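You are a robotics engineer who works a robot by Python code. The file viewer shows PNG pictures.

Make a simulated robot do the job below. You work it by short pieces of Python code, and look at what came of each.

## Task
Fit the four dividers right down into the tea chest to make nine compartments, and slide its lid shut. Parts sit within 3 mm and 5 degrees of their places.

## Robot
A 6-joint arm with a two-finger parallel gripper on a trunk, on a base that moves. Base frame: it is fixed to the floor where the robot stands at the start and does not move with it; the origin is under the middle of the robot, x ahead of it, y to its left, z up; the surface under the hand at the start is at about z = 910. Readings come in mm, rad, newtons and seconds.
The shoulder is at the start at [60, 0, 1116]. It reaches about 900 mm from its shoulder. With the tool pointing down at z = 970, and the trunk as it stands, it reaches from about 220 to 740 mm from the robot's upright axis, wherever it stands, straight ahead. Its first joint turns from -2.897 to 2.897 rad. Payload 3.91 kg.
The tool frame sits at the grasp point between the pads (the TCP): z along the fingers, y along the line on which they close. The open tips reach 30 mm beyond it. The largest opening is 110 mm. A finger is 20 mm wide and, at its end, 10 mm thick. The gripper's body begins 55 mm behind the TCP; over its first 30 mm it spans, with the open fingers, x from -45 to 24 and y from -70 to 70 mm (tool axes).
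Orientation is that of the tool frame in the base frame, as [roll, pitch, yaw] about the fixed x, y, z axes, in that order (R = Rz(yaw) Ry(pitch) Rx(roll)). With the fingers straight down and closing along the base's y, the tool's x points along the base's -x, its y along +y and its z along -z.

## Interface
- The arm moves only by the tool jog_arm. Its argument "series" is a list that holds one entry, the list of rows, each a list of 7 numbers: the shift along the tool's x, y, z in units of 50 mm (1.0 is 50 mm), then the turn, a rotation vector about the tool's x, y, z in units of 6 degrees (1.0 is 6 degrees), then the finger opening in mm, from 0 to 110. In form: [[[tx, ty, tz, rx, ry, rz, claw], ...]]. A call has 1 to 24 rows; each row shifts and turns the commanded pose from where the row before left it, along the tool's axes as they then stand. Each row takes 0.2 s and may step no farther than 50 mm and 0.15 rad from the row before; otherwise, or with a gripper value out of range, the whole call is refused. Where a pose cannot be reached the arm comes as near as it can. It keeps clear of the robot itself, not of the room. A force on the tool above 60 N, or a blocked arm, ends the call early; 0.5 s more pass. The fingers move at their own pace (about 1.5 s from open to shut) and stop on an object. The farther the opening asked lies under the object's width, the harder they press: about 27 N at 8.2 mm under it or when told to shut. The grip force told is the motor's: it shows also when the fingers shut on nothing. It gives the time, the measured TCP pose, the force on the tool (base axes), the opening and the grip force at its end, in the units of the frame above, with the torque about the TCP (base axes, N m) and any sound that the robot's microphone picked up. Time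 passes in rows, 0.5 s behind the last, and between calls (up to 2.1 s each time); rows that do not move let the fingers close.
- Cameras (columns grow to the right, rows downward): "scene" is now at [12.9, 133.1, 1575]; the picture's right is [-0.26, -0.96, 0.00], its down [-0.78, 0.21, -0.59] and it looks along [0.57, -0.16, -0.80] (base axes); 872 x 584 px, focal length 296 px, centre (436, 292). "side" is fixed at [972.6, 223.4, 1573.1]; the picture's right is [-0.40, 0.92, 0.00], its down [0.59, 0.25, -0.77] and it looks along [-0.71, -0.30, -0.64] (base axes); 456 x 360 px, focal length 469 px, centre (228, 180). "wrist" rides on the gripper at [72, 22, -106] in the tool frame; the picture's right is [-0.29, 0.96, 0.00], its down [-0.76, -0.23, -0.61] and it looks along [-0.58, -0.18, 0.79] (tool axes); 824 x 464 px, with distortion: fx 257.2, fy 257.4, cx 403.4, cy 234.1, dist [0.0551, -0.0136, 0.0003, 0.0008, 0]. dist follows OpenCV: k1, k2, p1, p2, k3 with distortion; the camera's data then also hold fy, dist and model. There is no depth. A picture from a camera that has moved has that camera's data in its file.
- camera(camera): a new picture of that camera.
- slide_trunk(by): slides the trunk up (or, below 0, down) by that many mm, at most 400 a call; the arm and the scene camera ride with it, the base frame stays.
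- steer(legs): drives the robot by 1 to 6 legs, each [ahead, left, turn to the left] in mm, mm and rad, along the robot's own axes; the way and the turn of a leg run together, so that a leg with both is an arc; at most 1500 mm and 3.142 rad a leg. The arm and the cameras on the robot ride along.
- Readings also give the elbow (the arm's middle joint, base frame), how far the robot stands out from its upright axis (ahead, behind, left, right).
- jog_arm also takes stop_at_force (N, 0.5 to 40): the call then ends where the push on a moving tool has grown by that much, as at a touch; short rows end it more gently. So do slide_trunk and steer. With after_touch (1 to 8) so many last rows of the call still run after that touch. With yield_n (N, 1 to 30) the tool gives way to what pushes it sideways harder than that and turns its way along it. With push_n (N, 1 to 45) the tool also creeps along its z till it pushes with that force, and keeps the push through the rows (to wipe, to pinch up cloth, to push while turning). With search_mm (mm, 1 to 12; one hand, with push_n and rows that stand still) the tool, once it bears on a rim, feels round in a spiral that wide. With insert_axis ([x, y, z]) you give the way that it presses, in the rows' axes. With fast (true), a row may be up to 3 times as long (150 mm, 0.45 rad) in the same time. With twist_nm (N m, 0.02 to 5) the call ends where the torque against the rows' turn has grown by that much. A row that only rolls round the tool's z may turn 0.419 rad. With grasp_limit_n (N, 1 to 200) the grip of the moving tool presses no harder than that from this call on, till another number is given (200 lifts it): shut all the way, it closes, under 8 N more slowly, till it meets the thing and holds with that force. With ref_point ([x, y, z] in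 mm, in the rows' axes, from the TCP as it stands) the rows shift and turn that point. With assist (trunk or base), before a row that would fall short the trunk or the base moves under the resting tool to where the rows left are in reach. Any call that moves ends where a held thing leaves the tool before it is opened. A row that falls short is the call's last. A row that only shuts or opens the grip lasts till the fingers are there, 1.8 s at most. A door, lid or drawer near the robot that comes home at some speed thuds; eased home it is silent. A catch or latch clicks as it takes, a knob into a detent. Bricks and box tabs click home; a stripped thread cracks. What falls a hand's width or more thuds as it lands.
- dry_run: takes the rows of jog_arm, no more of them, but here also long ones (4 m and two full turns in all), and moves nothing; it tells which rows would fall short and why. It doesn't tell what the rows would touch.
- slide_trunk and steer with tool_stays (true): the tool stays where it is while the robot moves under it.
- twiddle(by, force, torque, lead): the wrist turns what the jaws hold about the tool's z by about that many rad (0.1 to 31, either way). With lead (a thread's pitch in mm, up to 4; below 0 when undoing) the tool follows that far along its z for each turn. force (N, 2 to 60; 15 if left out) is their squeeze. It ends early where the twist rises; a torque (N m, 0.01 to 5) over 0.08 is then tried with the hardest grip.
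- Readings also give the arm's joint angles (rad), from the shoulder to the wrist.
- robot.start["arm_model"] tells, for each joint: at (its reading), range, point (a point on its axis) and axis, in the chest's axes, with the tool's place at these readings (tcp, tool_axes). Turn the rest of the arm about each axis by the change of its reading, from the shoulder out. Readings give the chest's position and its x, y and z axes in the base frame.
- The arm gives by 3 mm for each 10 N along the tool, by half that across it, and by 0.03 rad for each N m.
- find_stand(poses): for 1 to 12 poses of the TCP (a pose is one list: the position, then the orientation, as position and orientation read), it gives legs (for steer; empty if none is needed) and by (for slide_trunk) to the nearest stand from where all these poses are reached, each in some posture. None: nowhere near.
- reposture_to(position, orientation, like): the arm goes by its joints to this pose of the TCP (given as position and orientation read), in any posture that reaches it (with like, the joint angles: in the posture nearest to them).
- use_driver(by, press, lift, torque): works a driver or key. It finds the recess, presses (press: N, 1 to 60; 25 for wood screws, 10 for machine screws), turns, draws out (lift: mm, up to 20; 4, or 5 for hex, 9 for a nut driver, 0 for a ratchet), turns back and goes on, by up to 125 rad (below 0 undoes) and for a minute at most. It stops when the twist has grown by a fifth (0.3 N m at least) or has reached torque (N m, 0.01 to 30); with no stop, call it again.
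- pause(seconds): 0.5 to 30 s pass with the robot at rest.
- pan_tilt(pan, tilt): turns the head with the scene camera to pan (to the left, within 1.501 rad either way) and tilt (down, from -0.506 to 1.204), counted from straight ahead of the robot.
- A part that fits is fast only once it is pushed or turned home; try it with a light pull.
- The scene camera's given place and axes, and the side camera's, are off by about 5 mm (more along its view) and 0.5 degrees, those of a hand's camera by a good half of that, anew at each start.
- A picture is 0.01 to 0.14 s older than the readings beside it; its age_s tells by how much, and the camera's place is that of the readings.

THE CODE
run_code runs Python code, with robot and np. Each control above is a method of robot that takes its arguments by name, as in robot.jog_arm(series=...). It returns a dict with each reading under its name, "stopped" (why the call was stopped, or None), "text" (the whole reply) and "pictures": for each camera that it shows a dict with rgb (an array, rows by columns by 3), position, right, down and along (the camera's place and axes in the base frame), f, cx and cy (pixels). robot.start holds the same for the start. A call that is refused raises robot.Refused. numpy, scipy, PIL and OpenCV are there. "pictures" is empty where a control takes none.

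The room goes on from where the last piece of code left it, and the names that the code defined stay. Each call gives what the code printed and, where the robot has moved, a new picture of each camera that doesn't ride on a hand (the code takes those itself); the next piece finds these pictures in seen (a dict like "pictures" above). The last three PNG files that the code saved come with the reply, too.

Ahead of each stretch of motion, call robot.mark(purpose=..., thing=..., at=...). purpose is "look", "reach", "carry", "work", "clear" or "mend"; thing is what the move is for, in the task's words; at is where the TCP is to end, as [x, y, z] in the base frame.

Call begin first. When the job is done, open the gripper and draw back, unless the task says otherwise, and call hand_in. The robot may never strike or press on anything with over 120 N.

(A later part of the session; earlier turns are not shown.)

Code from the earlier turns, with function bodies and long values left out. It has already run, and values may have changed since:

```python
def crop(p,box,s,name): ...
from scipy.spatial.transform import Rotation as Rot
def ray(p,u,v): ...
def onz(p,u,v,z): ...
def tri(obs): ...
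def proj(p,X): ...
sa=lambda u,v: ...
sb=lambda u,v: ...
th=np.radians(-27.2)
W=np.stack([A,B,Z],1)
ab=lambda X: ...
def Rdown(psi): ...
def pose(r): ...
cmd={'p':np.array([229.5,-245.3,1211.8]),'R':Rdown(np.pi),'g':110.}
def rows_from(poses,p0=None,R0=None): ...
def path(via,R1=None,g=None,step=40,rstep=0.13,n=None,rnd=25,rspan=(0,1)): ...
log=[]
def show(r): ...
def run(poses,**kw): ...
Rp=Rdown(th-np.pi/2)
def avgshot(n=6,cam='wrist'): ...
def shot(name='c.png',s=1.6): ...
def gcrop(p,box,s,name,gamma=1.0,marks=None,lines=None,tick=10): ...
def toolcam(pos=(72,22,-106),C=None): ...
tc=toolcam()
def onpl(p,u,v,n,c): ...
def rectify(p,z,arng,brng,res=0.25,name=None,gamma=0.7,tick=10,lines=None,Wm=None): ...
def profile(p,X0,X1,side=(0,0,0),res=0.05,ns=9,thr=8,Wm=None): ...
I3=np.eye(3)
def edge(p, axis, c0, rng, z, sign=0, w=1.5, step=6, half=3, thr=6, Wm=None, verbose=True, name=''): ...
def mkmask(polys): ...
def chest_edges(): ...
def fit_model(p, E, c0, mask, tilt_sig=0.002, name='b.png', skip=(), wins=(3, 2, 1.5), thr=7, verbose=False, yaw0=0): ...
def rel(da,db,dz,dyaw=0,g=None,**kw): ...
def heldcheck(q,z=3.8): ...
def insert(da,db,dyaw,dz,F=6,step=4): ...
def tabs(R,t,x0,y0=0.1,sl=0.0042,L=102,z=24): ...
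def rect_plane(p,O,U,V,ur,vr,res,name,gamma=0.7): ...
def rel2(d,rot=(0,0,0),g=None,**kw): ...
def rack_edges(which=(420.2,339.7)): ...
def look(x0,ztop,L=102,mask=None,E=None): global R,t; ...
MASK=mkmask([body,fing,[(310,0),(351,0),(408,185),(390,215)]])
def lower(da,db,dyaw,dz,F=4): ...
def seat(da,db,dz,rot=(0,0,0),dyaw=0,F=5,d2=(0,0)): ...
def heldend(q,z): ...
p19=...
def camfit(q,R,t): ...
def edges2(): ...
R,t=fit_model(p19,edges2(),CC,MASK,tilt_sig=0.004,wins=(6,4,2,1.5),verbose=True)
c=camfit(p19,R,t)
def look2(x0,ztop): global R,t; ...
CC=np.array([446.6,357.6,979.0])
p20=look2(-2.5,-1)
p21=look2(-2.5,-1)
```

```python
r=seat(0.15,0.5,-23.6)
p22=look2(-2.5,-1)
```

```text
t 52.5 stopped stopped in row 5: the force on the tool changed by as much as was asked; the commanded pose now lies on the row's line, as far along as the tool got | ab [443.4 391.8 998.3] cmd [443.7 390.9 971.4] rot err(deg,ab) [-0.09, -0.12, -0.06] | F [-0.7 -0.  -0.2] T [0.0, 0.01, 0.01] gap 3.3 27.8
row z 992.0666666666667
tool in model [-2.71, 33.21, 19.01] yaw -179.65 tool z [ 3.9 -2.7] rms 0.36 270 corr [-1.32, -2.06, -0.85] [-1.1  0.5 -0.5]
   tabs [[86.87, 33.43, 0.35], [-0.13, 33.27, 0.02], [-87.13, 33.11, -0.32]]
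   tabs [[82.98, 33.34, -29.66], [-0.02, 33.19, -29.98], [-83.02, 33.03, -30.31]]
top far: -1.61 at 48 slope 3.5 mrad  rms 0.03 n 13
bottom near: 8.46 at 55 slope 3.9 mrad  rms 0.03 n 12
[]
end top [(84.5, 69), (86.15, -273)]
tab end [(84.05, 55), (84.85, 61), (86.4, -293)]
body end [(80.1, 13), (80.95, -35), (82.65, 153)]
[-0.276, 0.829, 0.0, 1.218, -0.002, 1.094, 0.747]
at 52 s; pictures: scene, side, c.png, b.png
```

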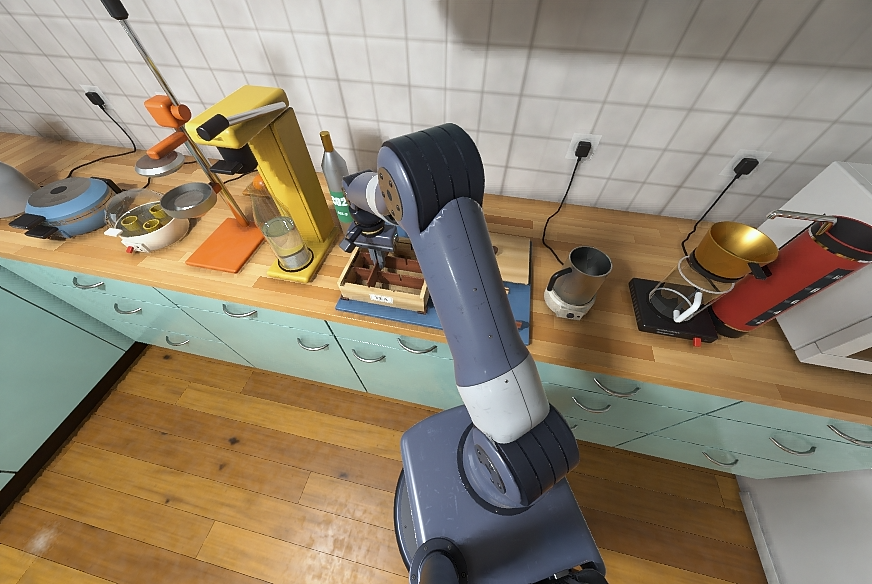

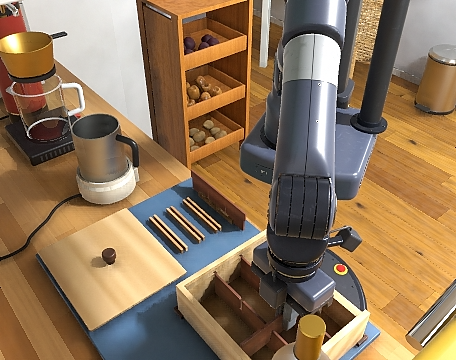

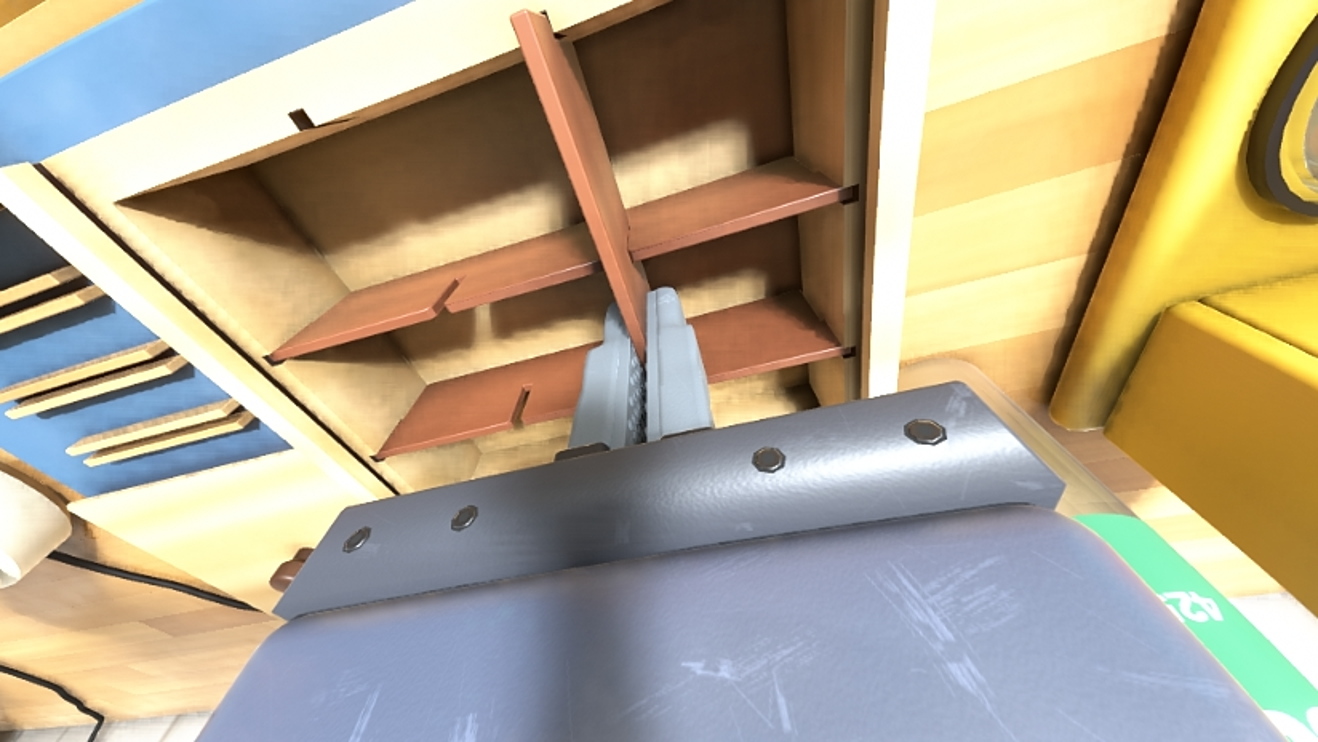

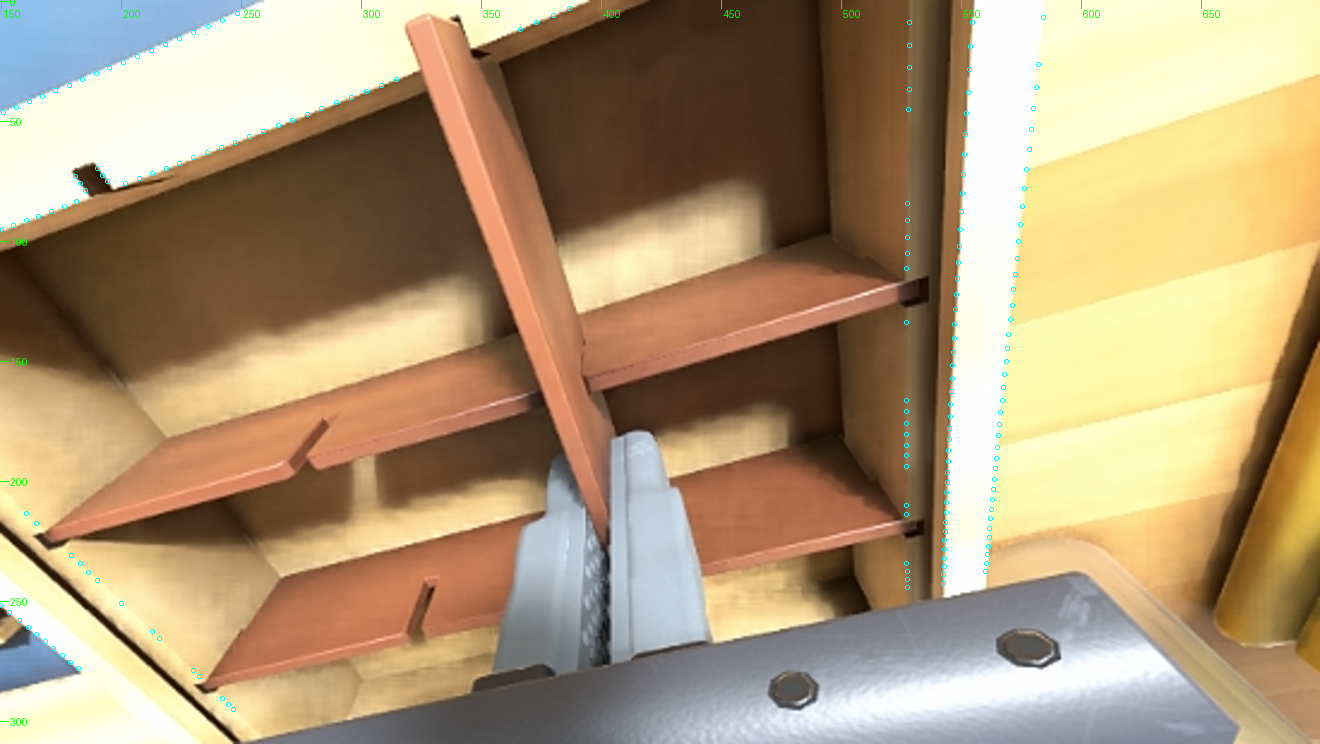

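```python
R22,t22=R.copy(),t.copy()
for q in (p20,p21,p22):
    R,t=fit_model(q,edges2(),CC,MASK,tilt_sig=0.004,wins=(7,4,2,1.5),name=None)
    c=camfit(q,R,t)
    print('front notch',profile(c,[-86,-40,0],[-86,-26,0],(1,0,0),thr=20,Wm=I3),profile(c,[-86,24,0],[-86,40,0],(.8,0,0),thr=20,Wm=I3))
    print('notch depth',profile(c,[-91,-33,0],[-80,-33,0],(0,1,0),thr=20,Wm=I3))
    for a in(-28,28):
        print(' slot',a,profile(c,[a-2,-40,-14],[a-2,-26,-14],(0,0,5),thr=8,Wm=I3))
        for b in(-60,60):print('   edge',b,profile(c,[a-5,b,-2],[a+5,b,-2],(0,4,0),thr=8,Wm=I3))
        print('   notch L',profile(c,[a-5,102,0],[a+5,102,0],(0,.5,0),thr=8,Wm=I3))
gcrop(p22,(305,0,385,50),15,'a.png',1.2,tick=5)
gcrop(p22,(355,125,435,185),15,'b.png',1.2,tick=5)
gcrop(p20,(355,110,435,170),15,'c.png',1.2,tick=5)
```

```text
tool in model [-2.28, 32.19, 52.5] yaw -179.64 tool z [ 0.8 -2.1] rms 0.32 334 corr [-0.5, -0.5, -0.09] [-2.  -2.3 -1.2]
front notch [(-35.2, -210), (-30.8, 211)] [(28.5, 108), (30.7, -219), (35.15, 217)]
notch depth [(-87.8, -229), (-83.75, 100), (-81.55, -88)]
 slot -28 [(-36.25, -29), (-31.7, 39)]
   edge -60 [(-30.7, 20), (-29.7, -29), (-26.55, -101)]
   edge 60 [(-29.8, -9), (-26.65, -85)]
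   notch L [(-30.45, -59), (-25.8, 56)]
 slot 28 [(-36.0, -33), (-33.15, -18), (-31.05, 57)]
   edge -60 [(25.6, 25), (26.95, -20), (29.9, -58)]
   edge 60 [(25.5, 18), (26.65, -9), (29.65, -48)]
   notch L [(25.6, -32), (30.0, 35)]
tool in model [-2.82, 32.42, 20.98] yaw -179.61 tool z [ 0.5 -2.1] rms 0.36 273 corr [0.13, -0.15, -0.4] [-2.6 -0.7  0.3]
front notch [(-35.25, -209), (-30.75, 232)] [(25.25, -98), (29.85, -31), (33.85, -123), (35.1, 240)]
notch depth [(-87.8, -234), (-83.8, 98), (-81.35, -92)]
 slot -28 [(-36.25, -29), (-31.5, 46)]
   edge -60 [(-30.65, 21), (-29.7, -26), (-26.55, -116)]
   edge 60 [(-30.55, 16), (-26.65, -104)]
   notch L [(-30.55, -66), (-25.85, 54)]
 slot 28 [(-35.95, -35), (-33.0, -27), (-31.2, 61)]
   edge -60 [(25.6, 27), (26.9, -18), (29.75, -18)]
   edge 60 [(25.6, 29), (29.25, -12), (30.35, 10), (32.5, 9)]
   notch L [(25.55, -62), (30.0, 45)]
tool in model [-2.71, 33.21, 19.01] yaw -179.65 tool z [ 3.9 -2.7] rms 0.36 270 corr [-1.32, -2.06, -0.85] [-1.1  0.5 -0.5]
front notch [(-35.25, -212), (-30.75, 233)] [(26.65, -101), (31.15, -30), (34.45, -27), (35.3, 147)]
notch depth [(-87.85, -234), (-83.85, 102), (-81.35, -92)]
 slot -28 [(-36.1, -29), (-31.55, 49)]
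   edge -60 [(-30.6, 23), (-29.65, -27), (-26.55, -114)]
   edge 60 [(-30.55, 19), (-26.6, -103)]
   notch L [(-30.5, -67), (-25.85, 49)]
 slot 28 [(-35.9, -39), (-32.95, -23), (-31.05, 61)]
   edge -60 [(25.7, 32), (26.9, -24), (29.7, -19), (32.4, 10)]
   edge 60 [(25.65, 33), (26.8, -8), (30.2, 16)]
   notch L [(25.55, -48), (30.05, 47)]
at 52 s; pictures: a.png, b.png, c.png
```

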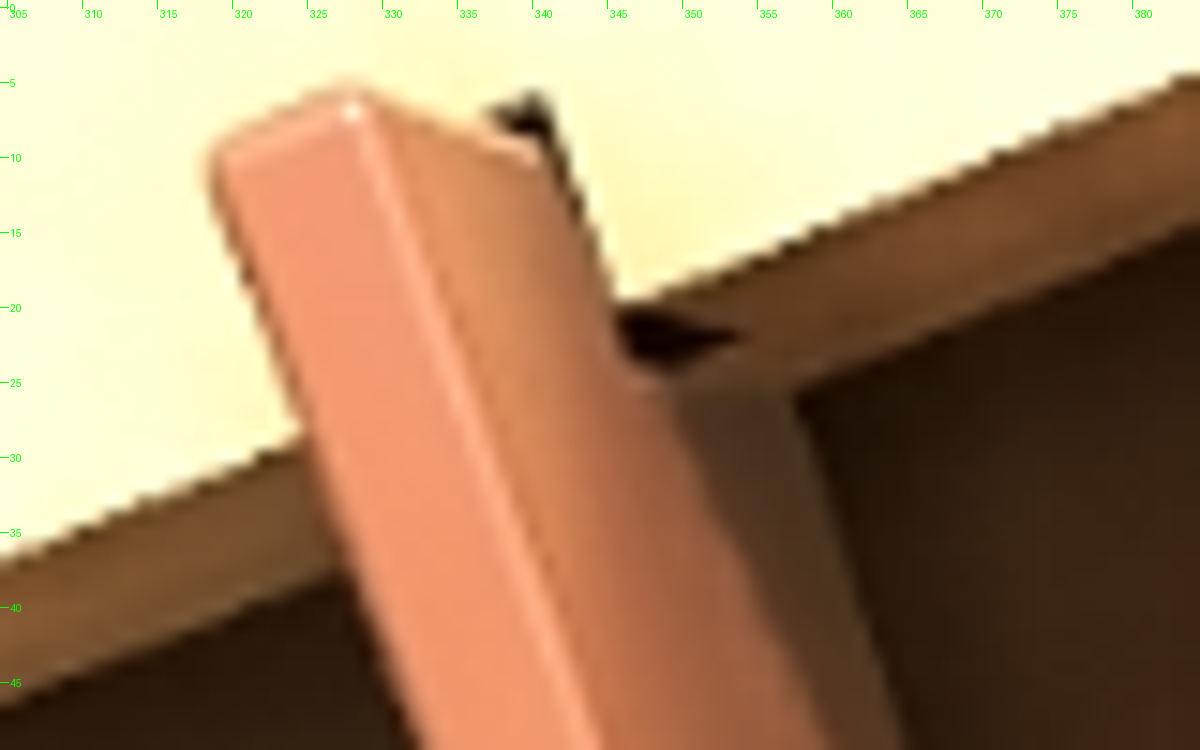

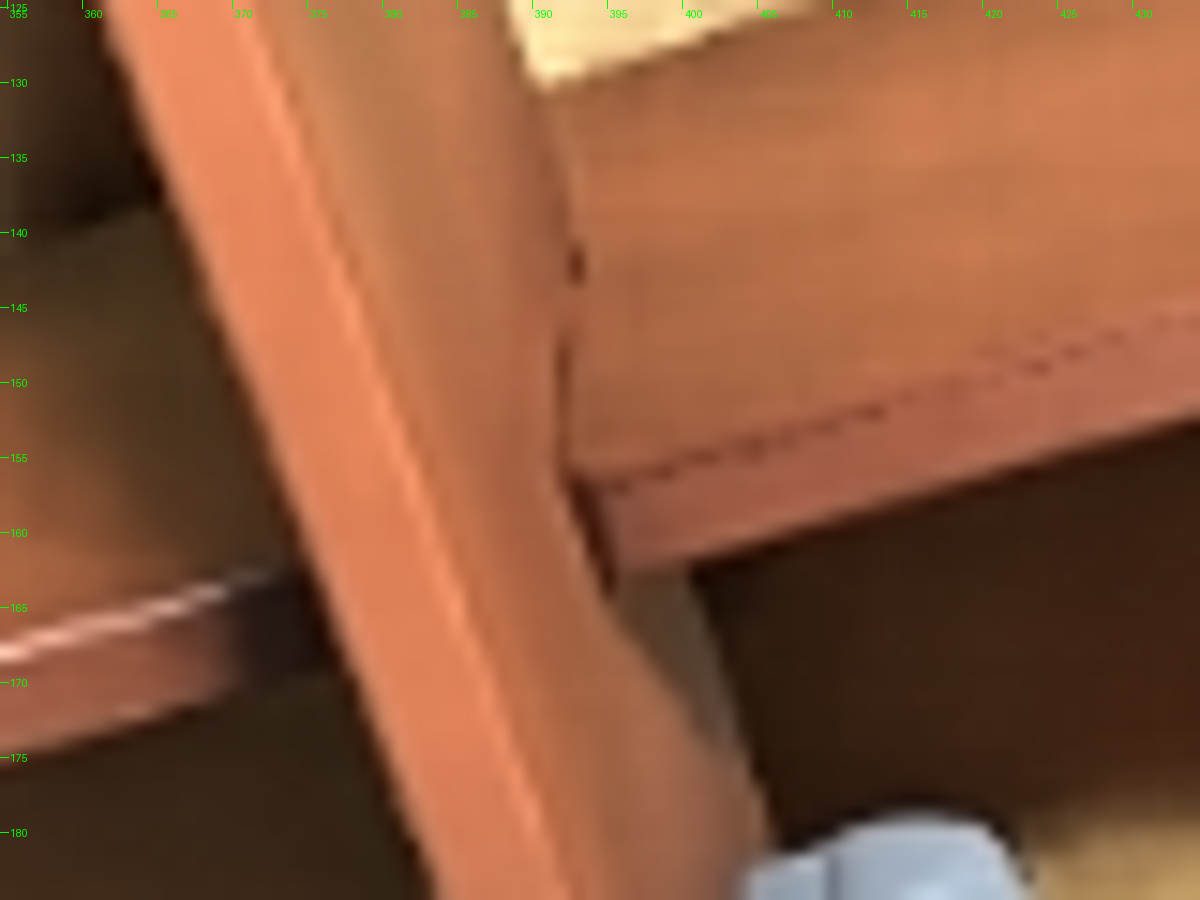

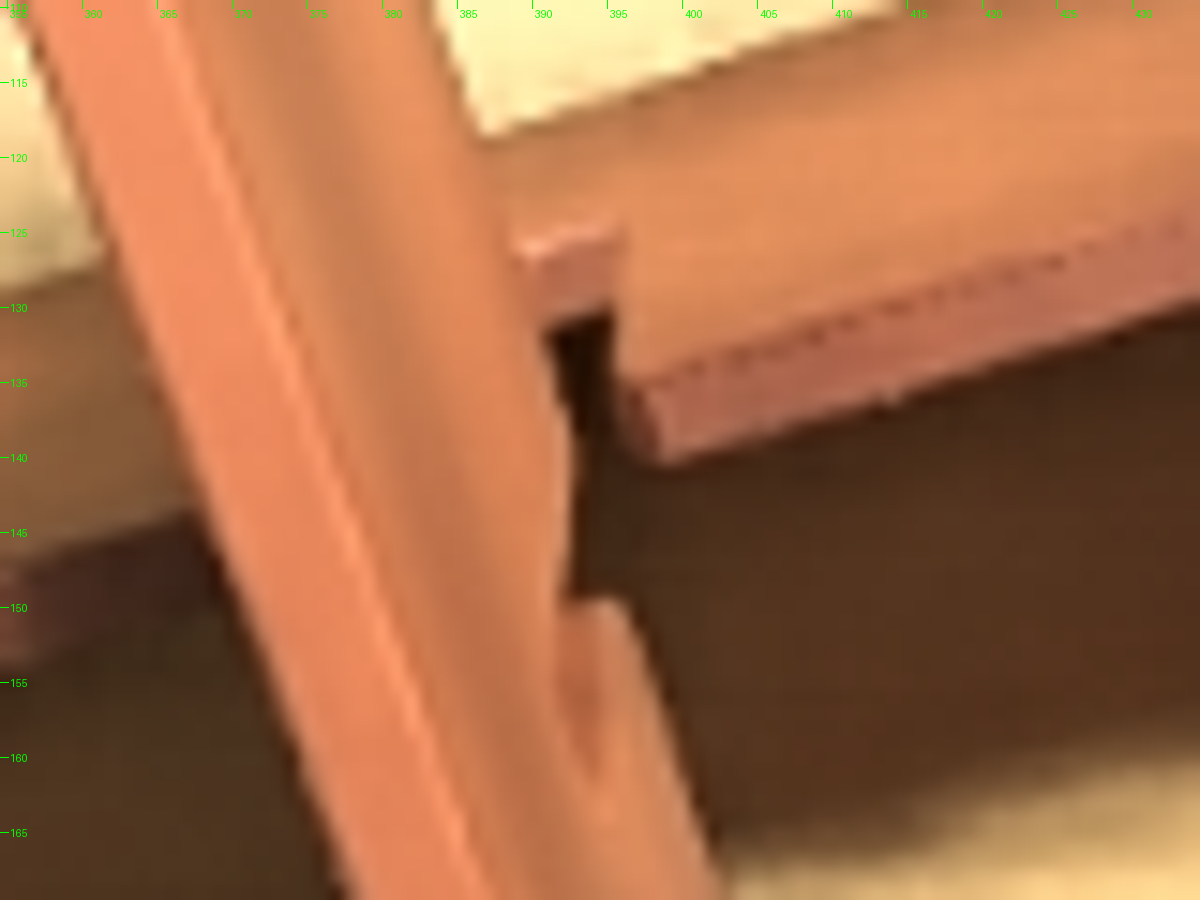

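```python
cmd['p'][2]=997.7
def seat(da,db,dz,rot=(0,0,0),dyaw=0,F=5,d2=(0,0),pre=(-0.2,)):
    q0=cmd['p']+W@[da,db,0];R0=Rot.from_rotvec([0,0,np.radians(dyaw)]).as_matrix()@cmd['R'];ps=[]
    zs=list(pre)+[-1,-2.5,-4.5]+list(np.linspace(-4.5,dz+1.5,int(np.ceil((-dz-6)/3.2))+1)[1:])+[dz,dz-1.5,dz-3,dz-4.5]
    for z in zs:
        s=np.clip((-z-2)/10,0,1)
        ps.append((q0+W@[d2[0]*s,d2[1]*s,z],Rot.from_rotvec(W@np.radians(rot)*s).as_matrix()@R0,0))
    r=run(ps,stop_at_force=F)
    if r['stopped']:
        import re
        k=int(re.search(r'row (\d+)',r['stopped']).group(1))-1
        cmd['p']=ps[k][0].copy();cmd['p'][2]=r['position'][2];cmd['R']=ps[k][1];print('row z',ps[k][0][2])
    return r
r=seat(-0.65,-0.2,-21.6,F=7,pre=(0.2,0))
p23=look2(-2.8,-1)
```

```text
t 56.0 stopped stopped in row 14: the force on the tool changed by as much as was asked; the commanded pose now lies on the row's line, as far along as the tool got | ab [443.2 391.  976.9] cmd [443.  390.7 971.6] rot err(deg,ab) [-0.09, -0.12, -0.06] | F [ 0.3 -0.5  0.2] T [-0.03, -0.0, -0.01] gap 3.3 26.8
row z 971.6
tool in model [-3.26, 32.66, -2.81] yaw -179.68 tool z [ 4.7 -1.8] rms 0.43 219 corr [0.94, -0.27, 0.62] [ 0.2 -3.  -3.1]
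   tabs [[86.63, 32.85, -21.39], [-0.37, 32.74, -21.8], [-87.37, 32.62, -22.21]]
   tabs [[82.77, 32.79, -51.41], [-0.23, 32.68, -51.8], [-83.23, 32.57, -52.19]]
top far: -1.63 at 51 slope 4.3 mrad  rms 0.04 n 14
bottom near: 8.45 at 60 slope 4.7 mrad  rms 0.03 n 10
[]
end top [(83.5, -99), (84.95, 231), (86.15, -278)]
tab end [(81.85, 199), (86.35, -302)]
body end [(79.95, 12), (84.0, 144)]
[-0.276, 0.86, 0.0, 1.234, -0.002, 1.045, 0.747]
at 56 s; pictures: scene, side, c.png, b.png
```

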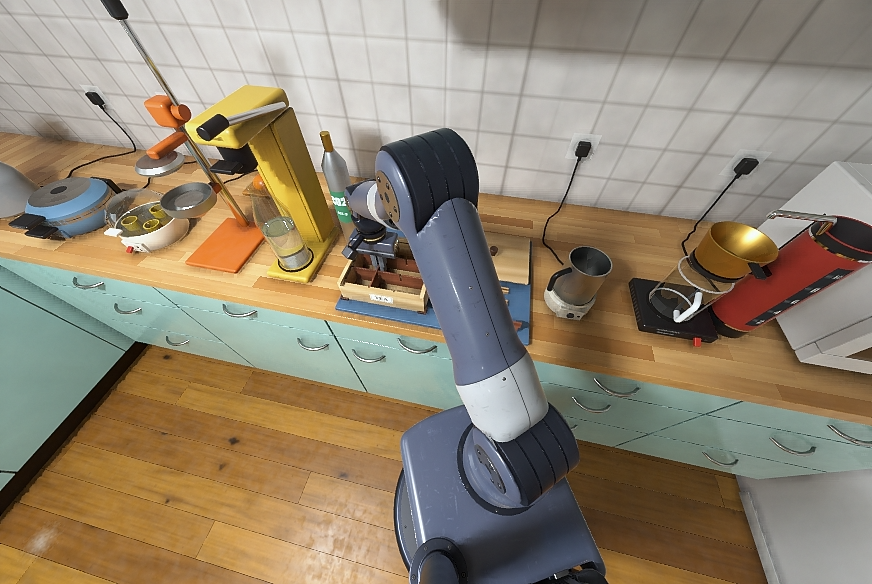

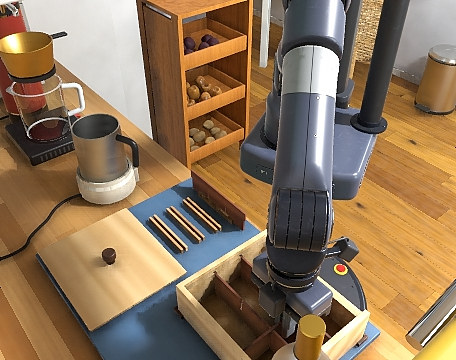

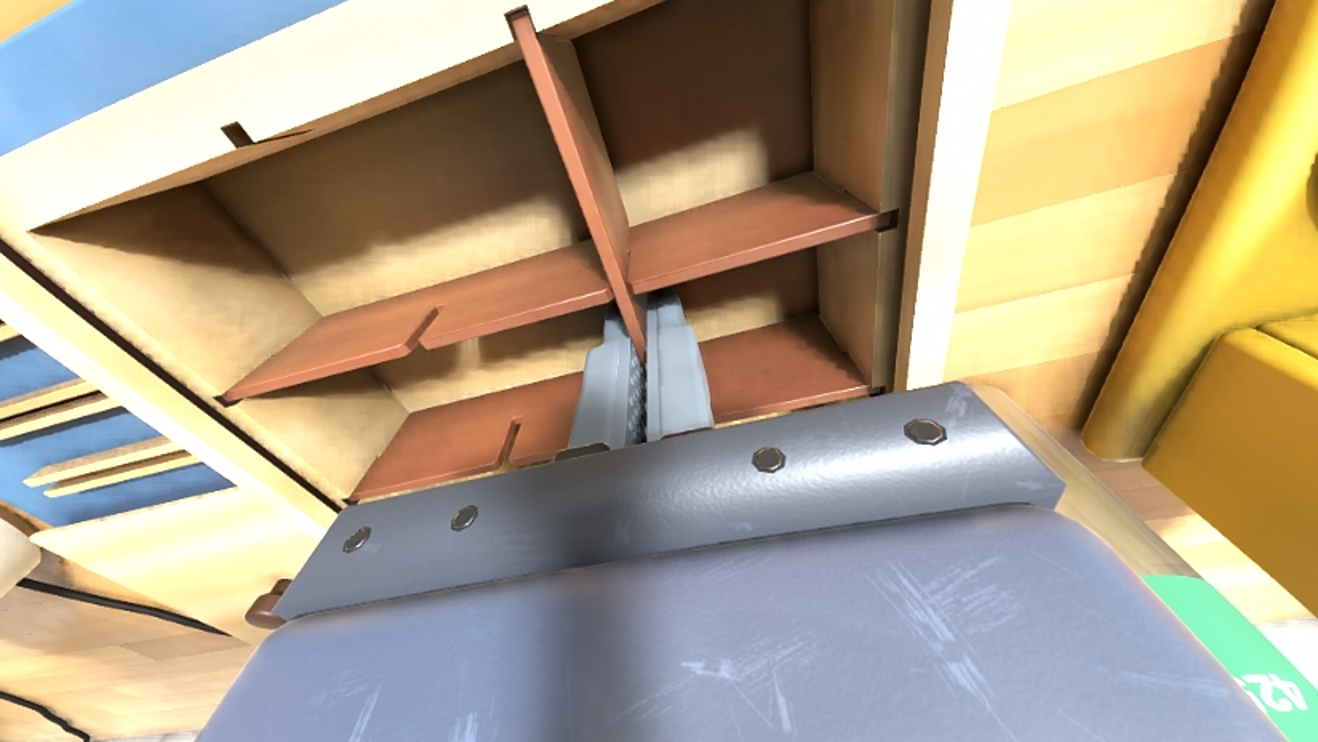

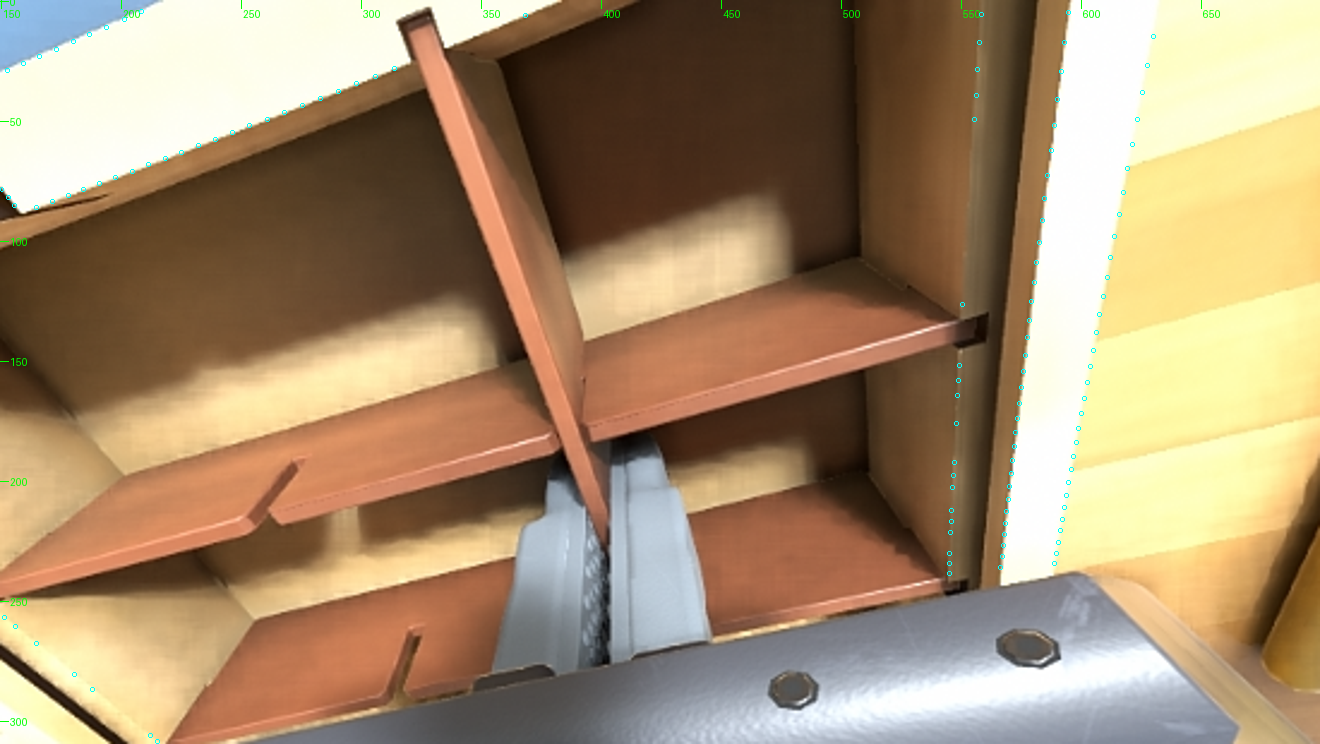

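```python
cmd['p'][2]=975.9
robot.mark(purpose='clear',thing='first short divider',at=(cmd['p']+[0,0,75]).tolist())
r=run([(cmd['p'],cmd['R'],20)])
robot.mark(purpose='reach',thing='second short divider',at=(W@[340,94.3,969]).tolist())
r=run(path([cmd['p']+[0,0,78],W@[340,94.3,1050],W@[340,94.3,969]],Rp,20,step=36,rnd=28,rspan=(0.15,0.83)))
p24=shot()
print(ab(p24['position']))
heldcheck(p24,-1.5);heldend(p24,-1.5)
```

```text
t 56.6 stopped None | ab [444.7 391.8 976.6] cmd [443.  390.7 975.9] rot err(deg,ab) [-0.15, -0.0, -0.06] | F [-0.8 -0.1 -0.1] T [-0.03, -0.0, 0.03] gap 19.6 0.1
t 61.7 stopped None | ab [341.3  95.9 968.4] cmd [340.   94.3 969. ] rot err(deg,ab) [-0.0, -0.21, -0.08] | F [-0.8  0.   0.6] T [-0.02, -0.0, 0.02] gap 19.6 0.1
[ 318.2   22.5 1076.3]
top far: -1.86 at 51 slope 1.0 mrad  rms 0.07 n 14
bottom near: 8.40 at 52 slope 7.6 mrad  rms 0.19 n 13
[]
end top [(84.5, -71), (86.15, -123)]
tab end [(84.35, 63), (86.35, -206)]
body end [(80.45, -70), (81.5, 59)]
at 62 s; pictures: scene, side, c.png
```

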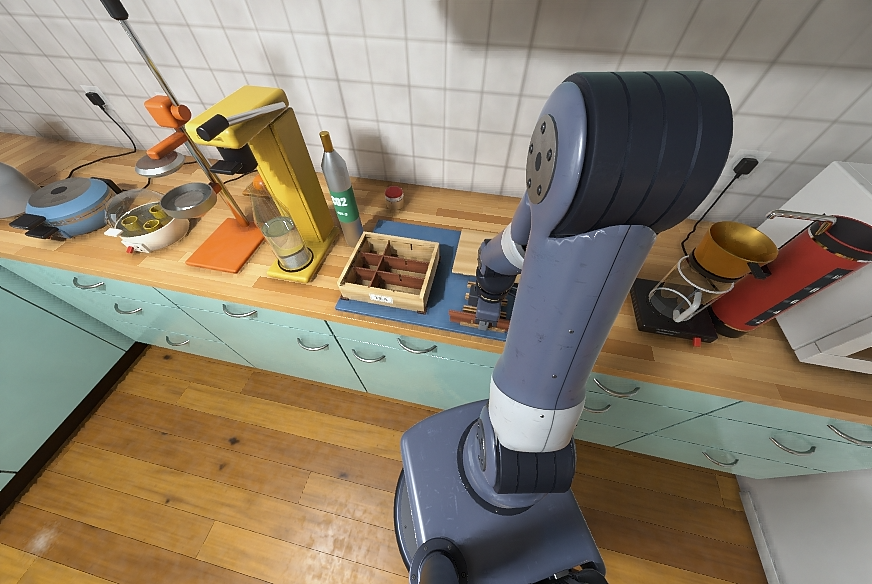

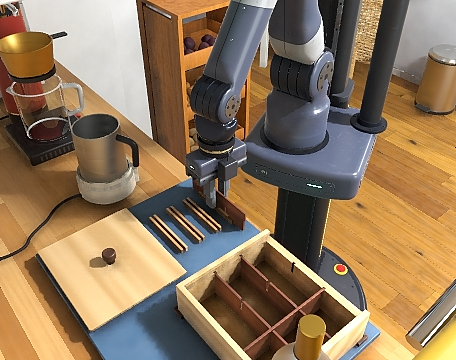

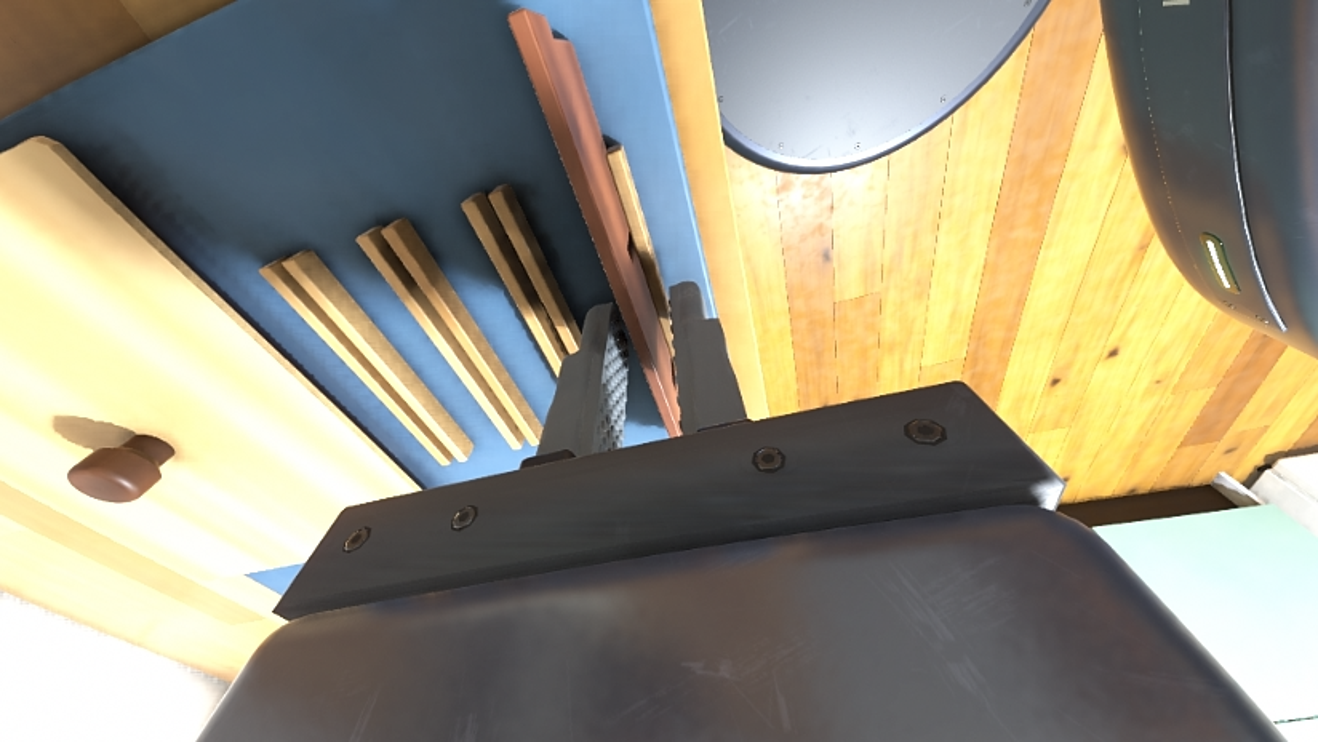

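```python
r=run([(cmd['p'],cmd['R'],0)])
if 2.5<r['finger_gap']<4.5:
    robot.mark(purpose='carry',thing='second short divider',at=(W@[443,324.3,975]).tolist())
    Rs2=Rdown(th+np.radians(180.25))
    r=run(path([cmd['p']+[0,0,105],W@[443,324.3,1074],W@[443,324.3,1034]],Rs2,0,step=32,rnd=25,rspan=(0.18,0.9)))
    p25=look2(-2.8,-1.5)
```

```text
t 62.5 stopped None | ab [340.6  96.1 968.1] cmd [340.   94.3 969. ] rot err(deg,ab) [-0.0, -0.21, -0.08] | F [ 0.3  0.4 -0.6] T [-0.01, -0.02, 0.01] gap 3.4 26.9
t 67.3 stopped None | ab [ 442.2  325.8 1033.9] cmd [ 443.   324.3 1034. ] rot err(deg,ab) [-0.32, 0.06, 0.1] | F [-0.   0.7 -0.7] T [0.01, 0.0, 0.0] gap 3.4 27.0
tool in model [-3.57, -34.9, 54.8] yaw -179.55 tool z [-1.1  4.3] rms 0.23 290 corr [0.57, -3.49, -0.3] [ 8.5 -0.1 -1.1]
   tabs [[86.21, -34.38, 36.2], [-0.79, -34.7, 36.29], [-87.79, -35.02, 36.39]]
   tabs [[82.18, -34.27, 6.21], [-0.82, -34.57, 6.29], [-83.82, -34.87, 6.38]]
top far: -1.72 at 51 slope 3.8 mrad  rms 0.15 n 14
bottom near: 8.41 at 50 slope 4.9 mrad  rms 0.09 n 13
[]
end top [(84.8, 79), (86.05, -277)]
tab end [(84.45, 85), (86.35, -292)]
body end [(80.8, -72), (82.95, 143)]
[-0.178, 0.677, 0.0, 1.365, -0.003, 1.103, 0.646]
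at 67 s; pictures: scene, side, c.png, b.png
```

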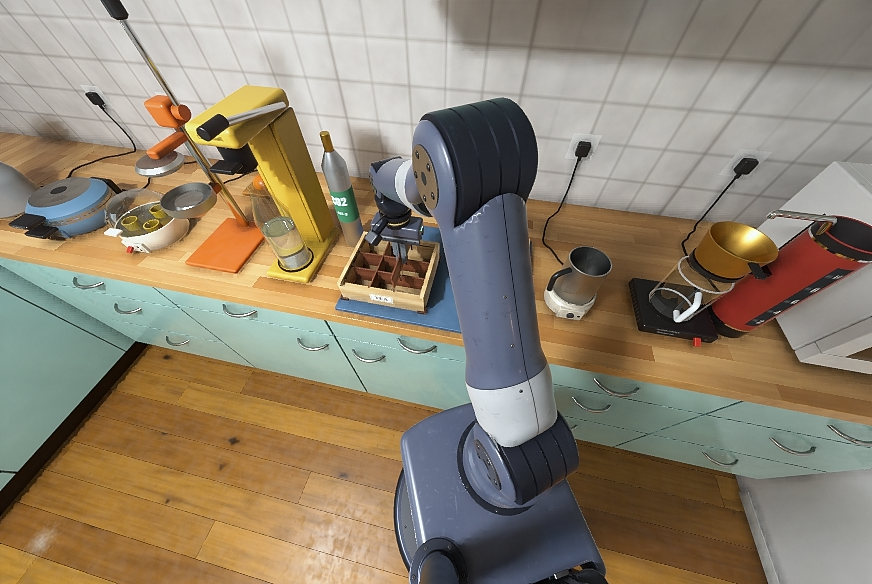

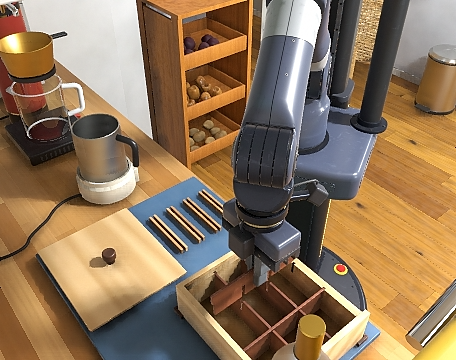

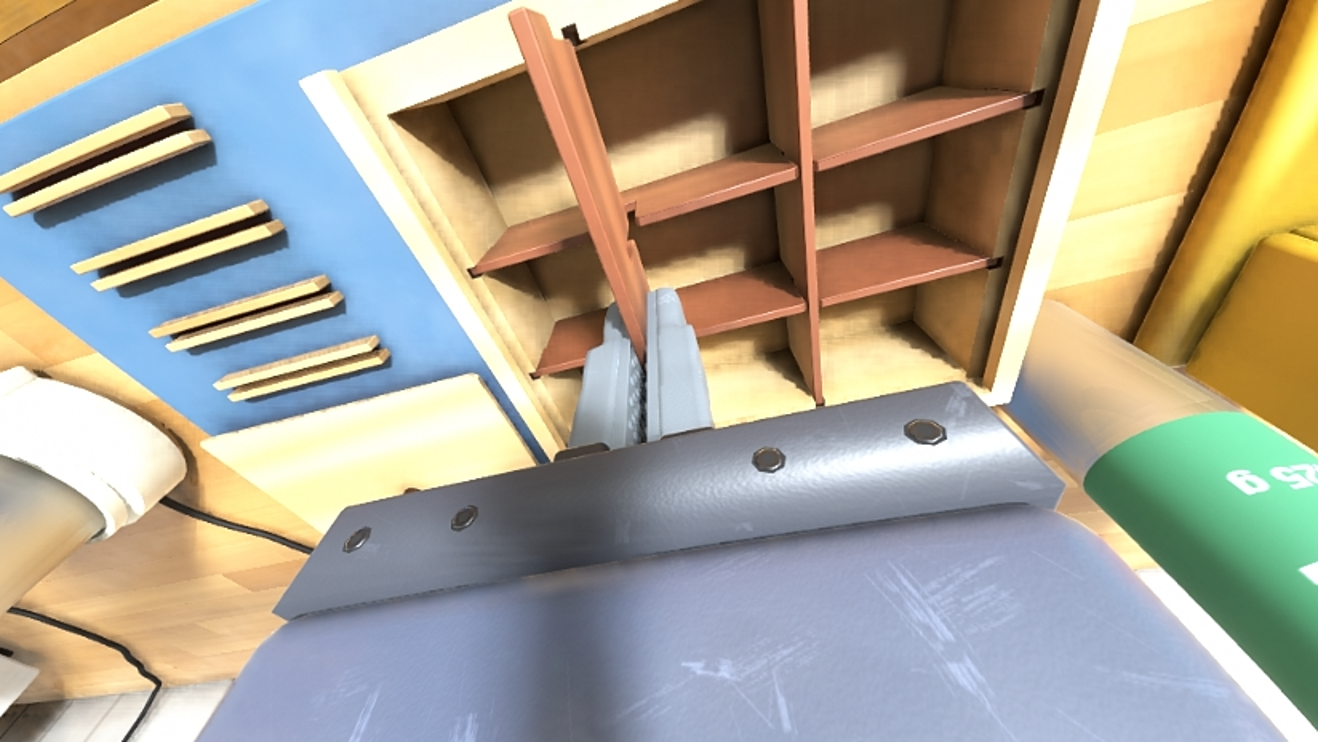

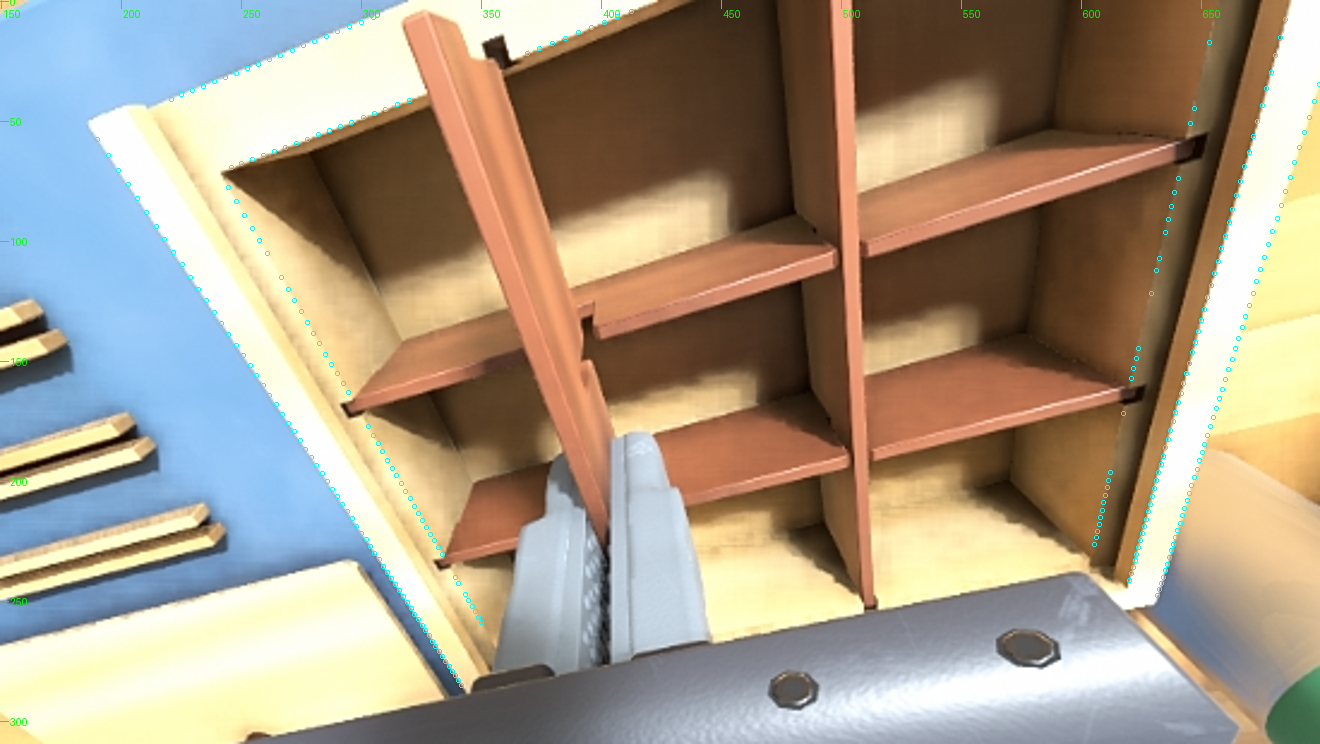

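```python
def extra(q):
    c=camfit(q,R,t)
    print('front notch',profile(c,[-86,-40,0],[-86,-26,0],(1,0,0),thr=20,Wm=I3))
    print('slot',profile(c,[-28.6,-38,-15],[-28.6,-26,-15],(0,0,3),thr=8,Wm=I3))
    for a in(-28,28):print('   edge',profile(c,[a-5,0,-2],[a+5,0,-2],(0,4,0),thr=8,Wm=I3))
    for a in(-60,0,60):print('   short1',profile(c,[a,28,-2],[a,38,-2],(4,0,0),thr=8,Wm=I3))
extra(p25)
r=run(path([cmd['p']+W@[0.65,1.4,-2],cmd['p']+W@[0.65,1.4,-4.8]],Rot.from_rotvec([0,0,np.radians(-0.08)]).as_matrix()@cmd['R'],0,n=4,rnd=2),stop_at_force=4)
p26=look2(-2.55,-1.5);extra(p26)
```

```text
front notch [(-38.8, 28), (-36.0, -150), (-31.55, 222)]
slot [(-36.95, 11), (-35.5, -115), (-32.1, 121)]
   edge [(-30.65, 47), (-29.75, -32), (-26.6, -103)]
   edge [(25.15, 44), (26.4, -23), (29.35, -58)]
   short1 [(30.45, 121), (34.15, -142)]
   short1 [(30.55, 102), (34.25, 9)]
   short1 [(30.6, 48), (34.1, 74)]
t 68.6 stopped None | ab [ 444.3  327.2 1029.1] cmd [ 443.6  325.7 1029.2] rot err(deg,ab) [-0.32, 0.06, 0.18] | F [ 0.3 -0.2  0.4] T [-0.01, 0.02, 0.0] gap 3.4 27.5
tool in model [-3.38, -34.11, 50.39] yaw -179.56 tool z [-0.8  5.8] rms 0.23 286 corr [0.86, -3.47, 0.08] [ 9.6 -0.1  0.2]
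   tabs [[86.15, -33.59, 31.82], [-0.85, -33.88, 31.89], [-87.85, -34.18, 31.96]]
   tabs [[82.13, -33.43, 1.83], [-0.87, -33.71, 1.89], [-83.87, -33.99, 1.96]]
top far: -1.66 at 51 slope 0.3 mrad  rms 0.17 n 14
bottom near: 8.43 at 50 slope 4.9 mrad  rms 0.08 n 13
[]
end top [(84.8, 77), (86.1, -269)]
tab end [(84.45, 86), (86.35, -293)]
body end [(80.8, -134), (83.35, 192)]
[-0.18, 0.686, 0.0, 1.363, -0.003, 1.094, 0.648]
front notch [(-37.35, 42), (-36.05, -139), (-31.6, 234)]
slot [(-37.35, -11), (-35.45, 13), (-34.25, -102), (-32.15, 93)]
   edge [(-30.65, 51), (-29.75, -36), (-26.6, -101)]
   edge [(25.15, 40), (26.35, -20), (29.35, -61)]
   short1 [(30.35, 124), (34.05, -143)]
   short1 [(30.45, 99), (33.85, 12)]
   short1 [(30.6, 60), (34.15, 57)]
at 69 s; pictures: scene, side, c.png, b.png
```

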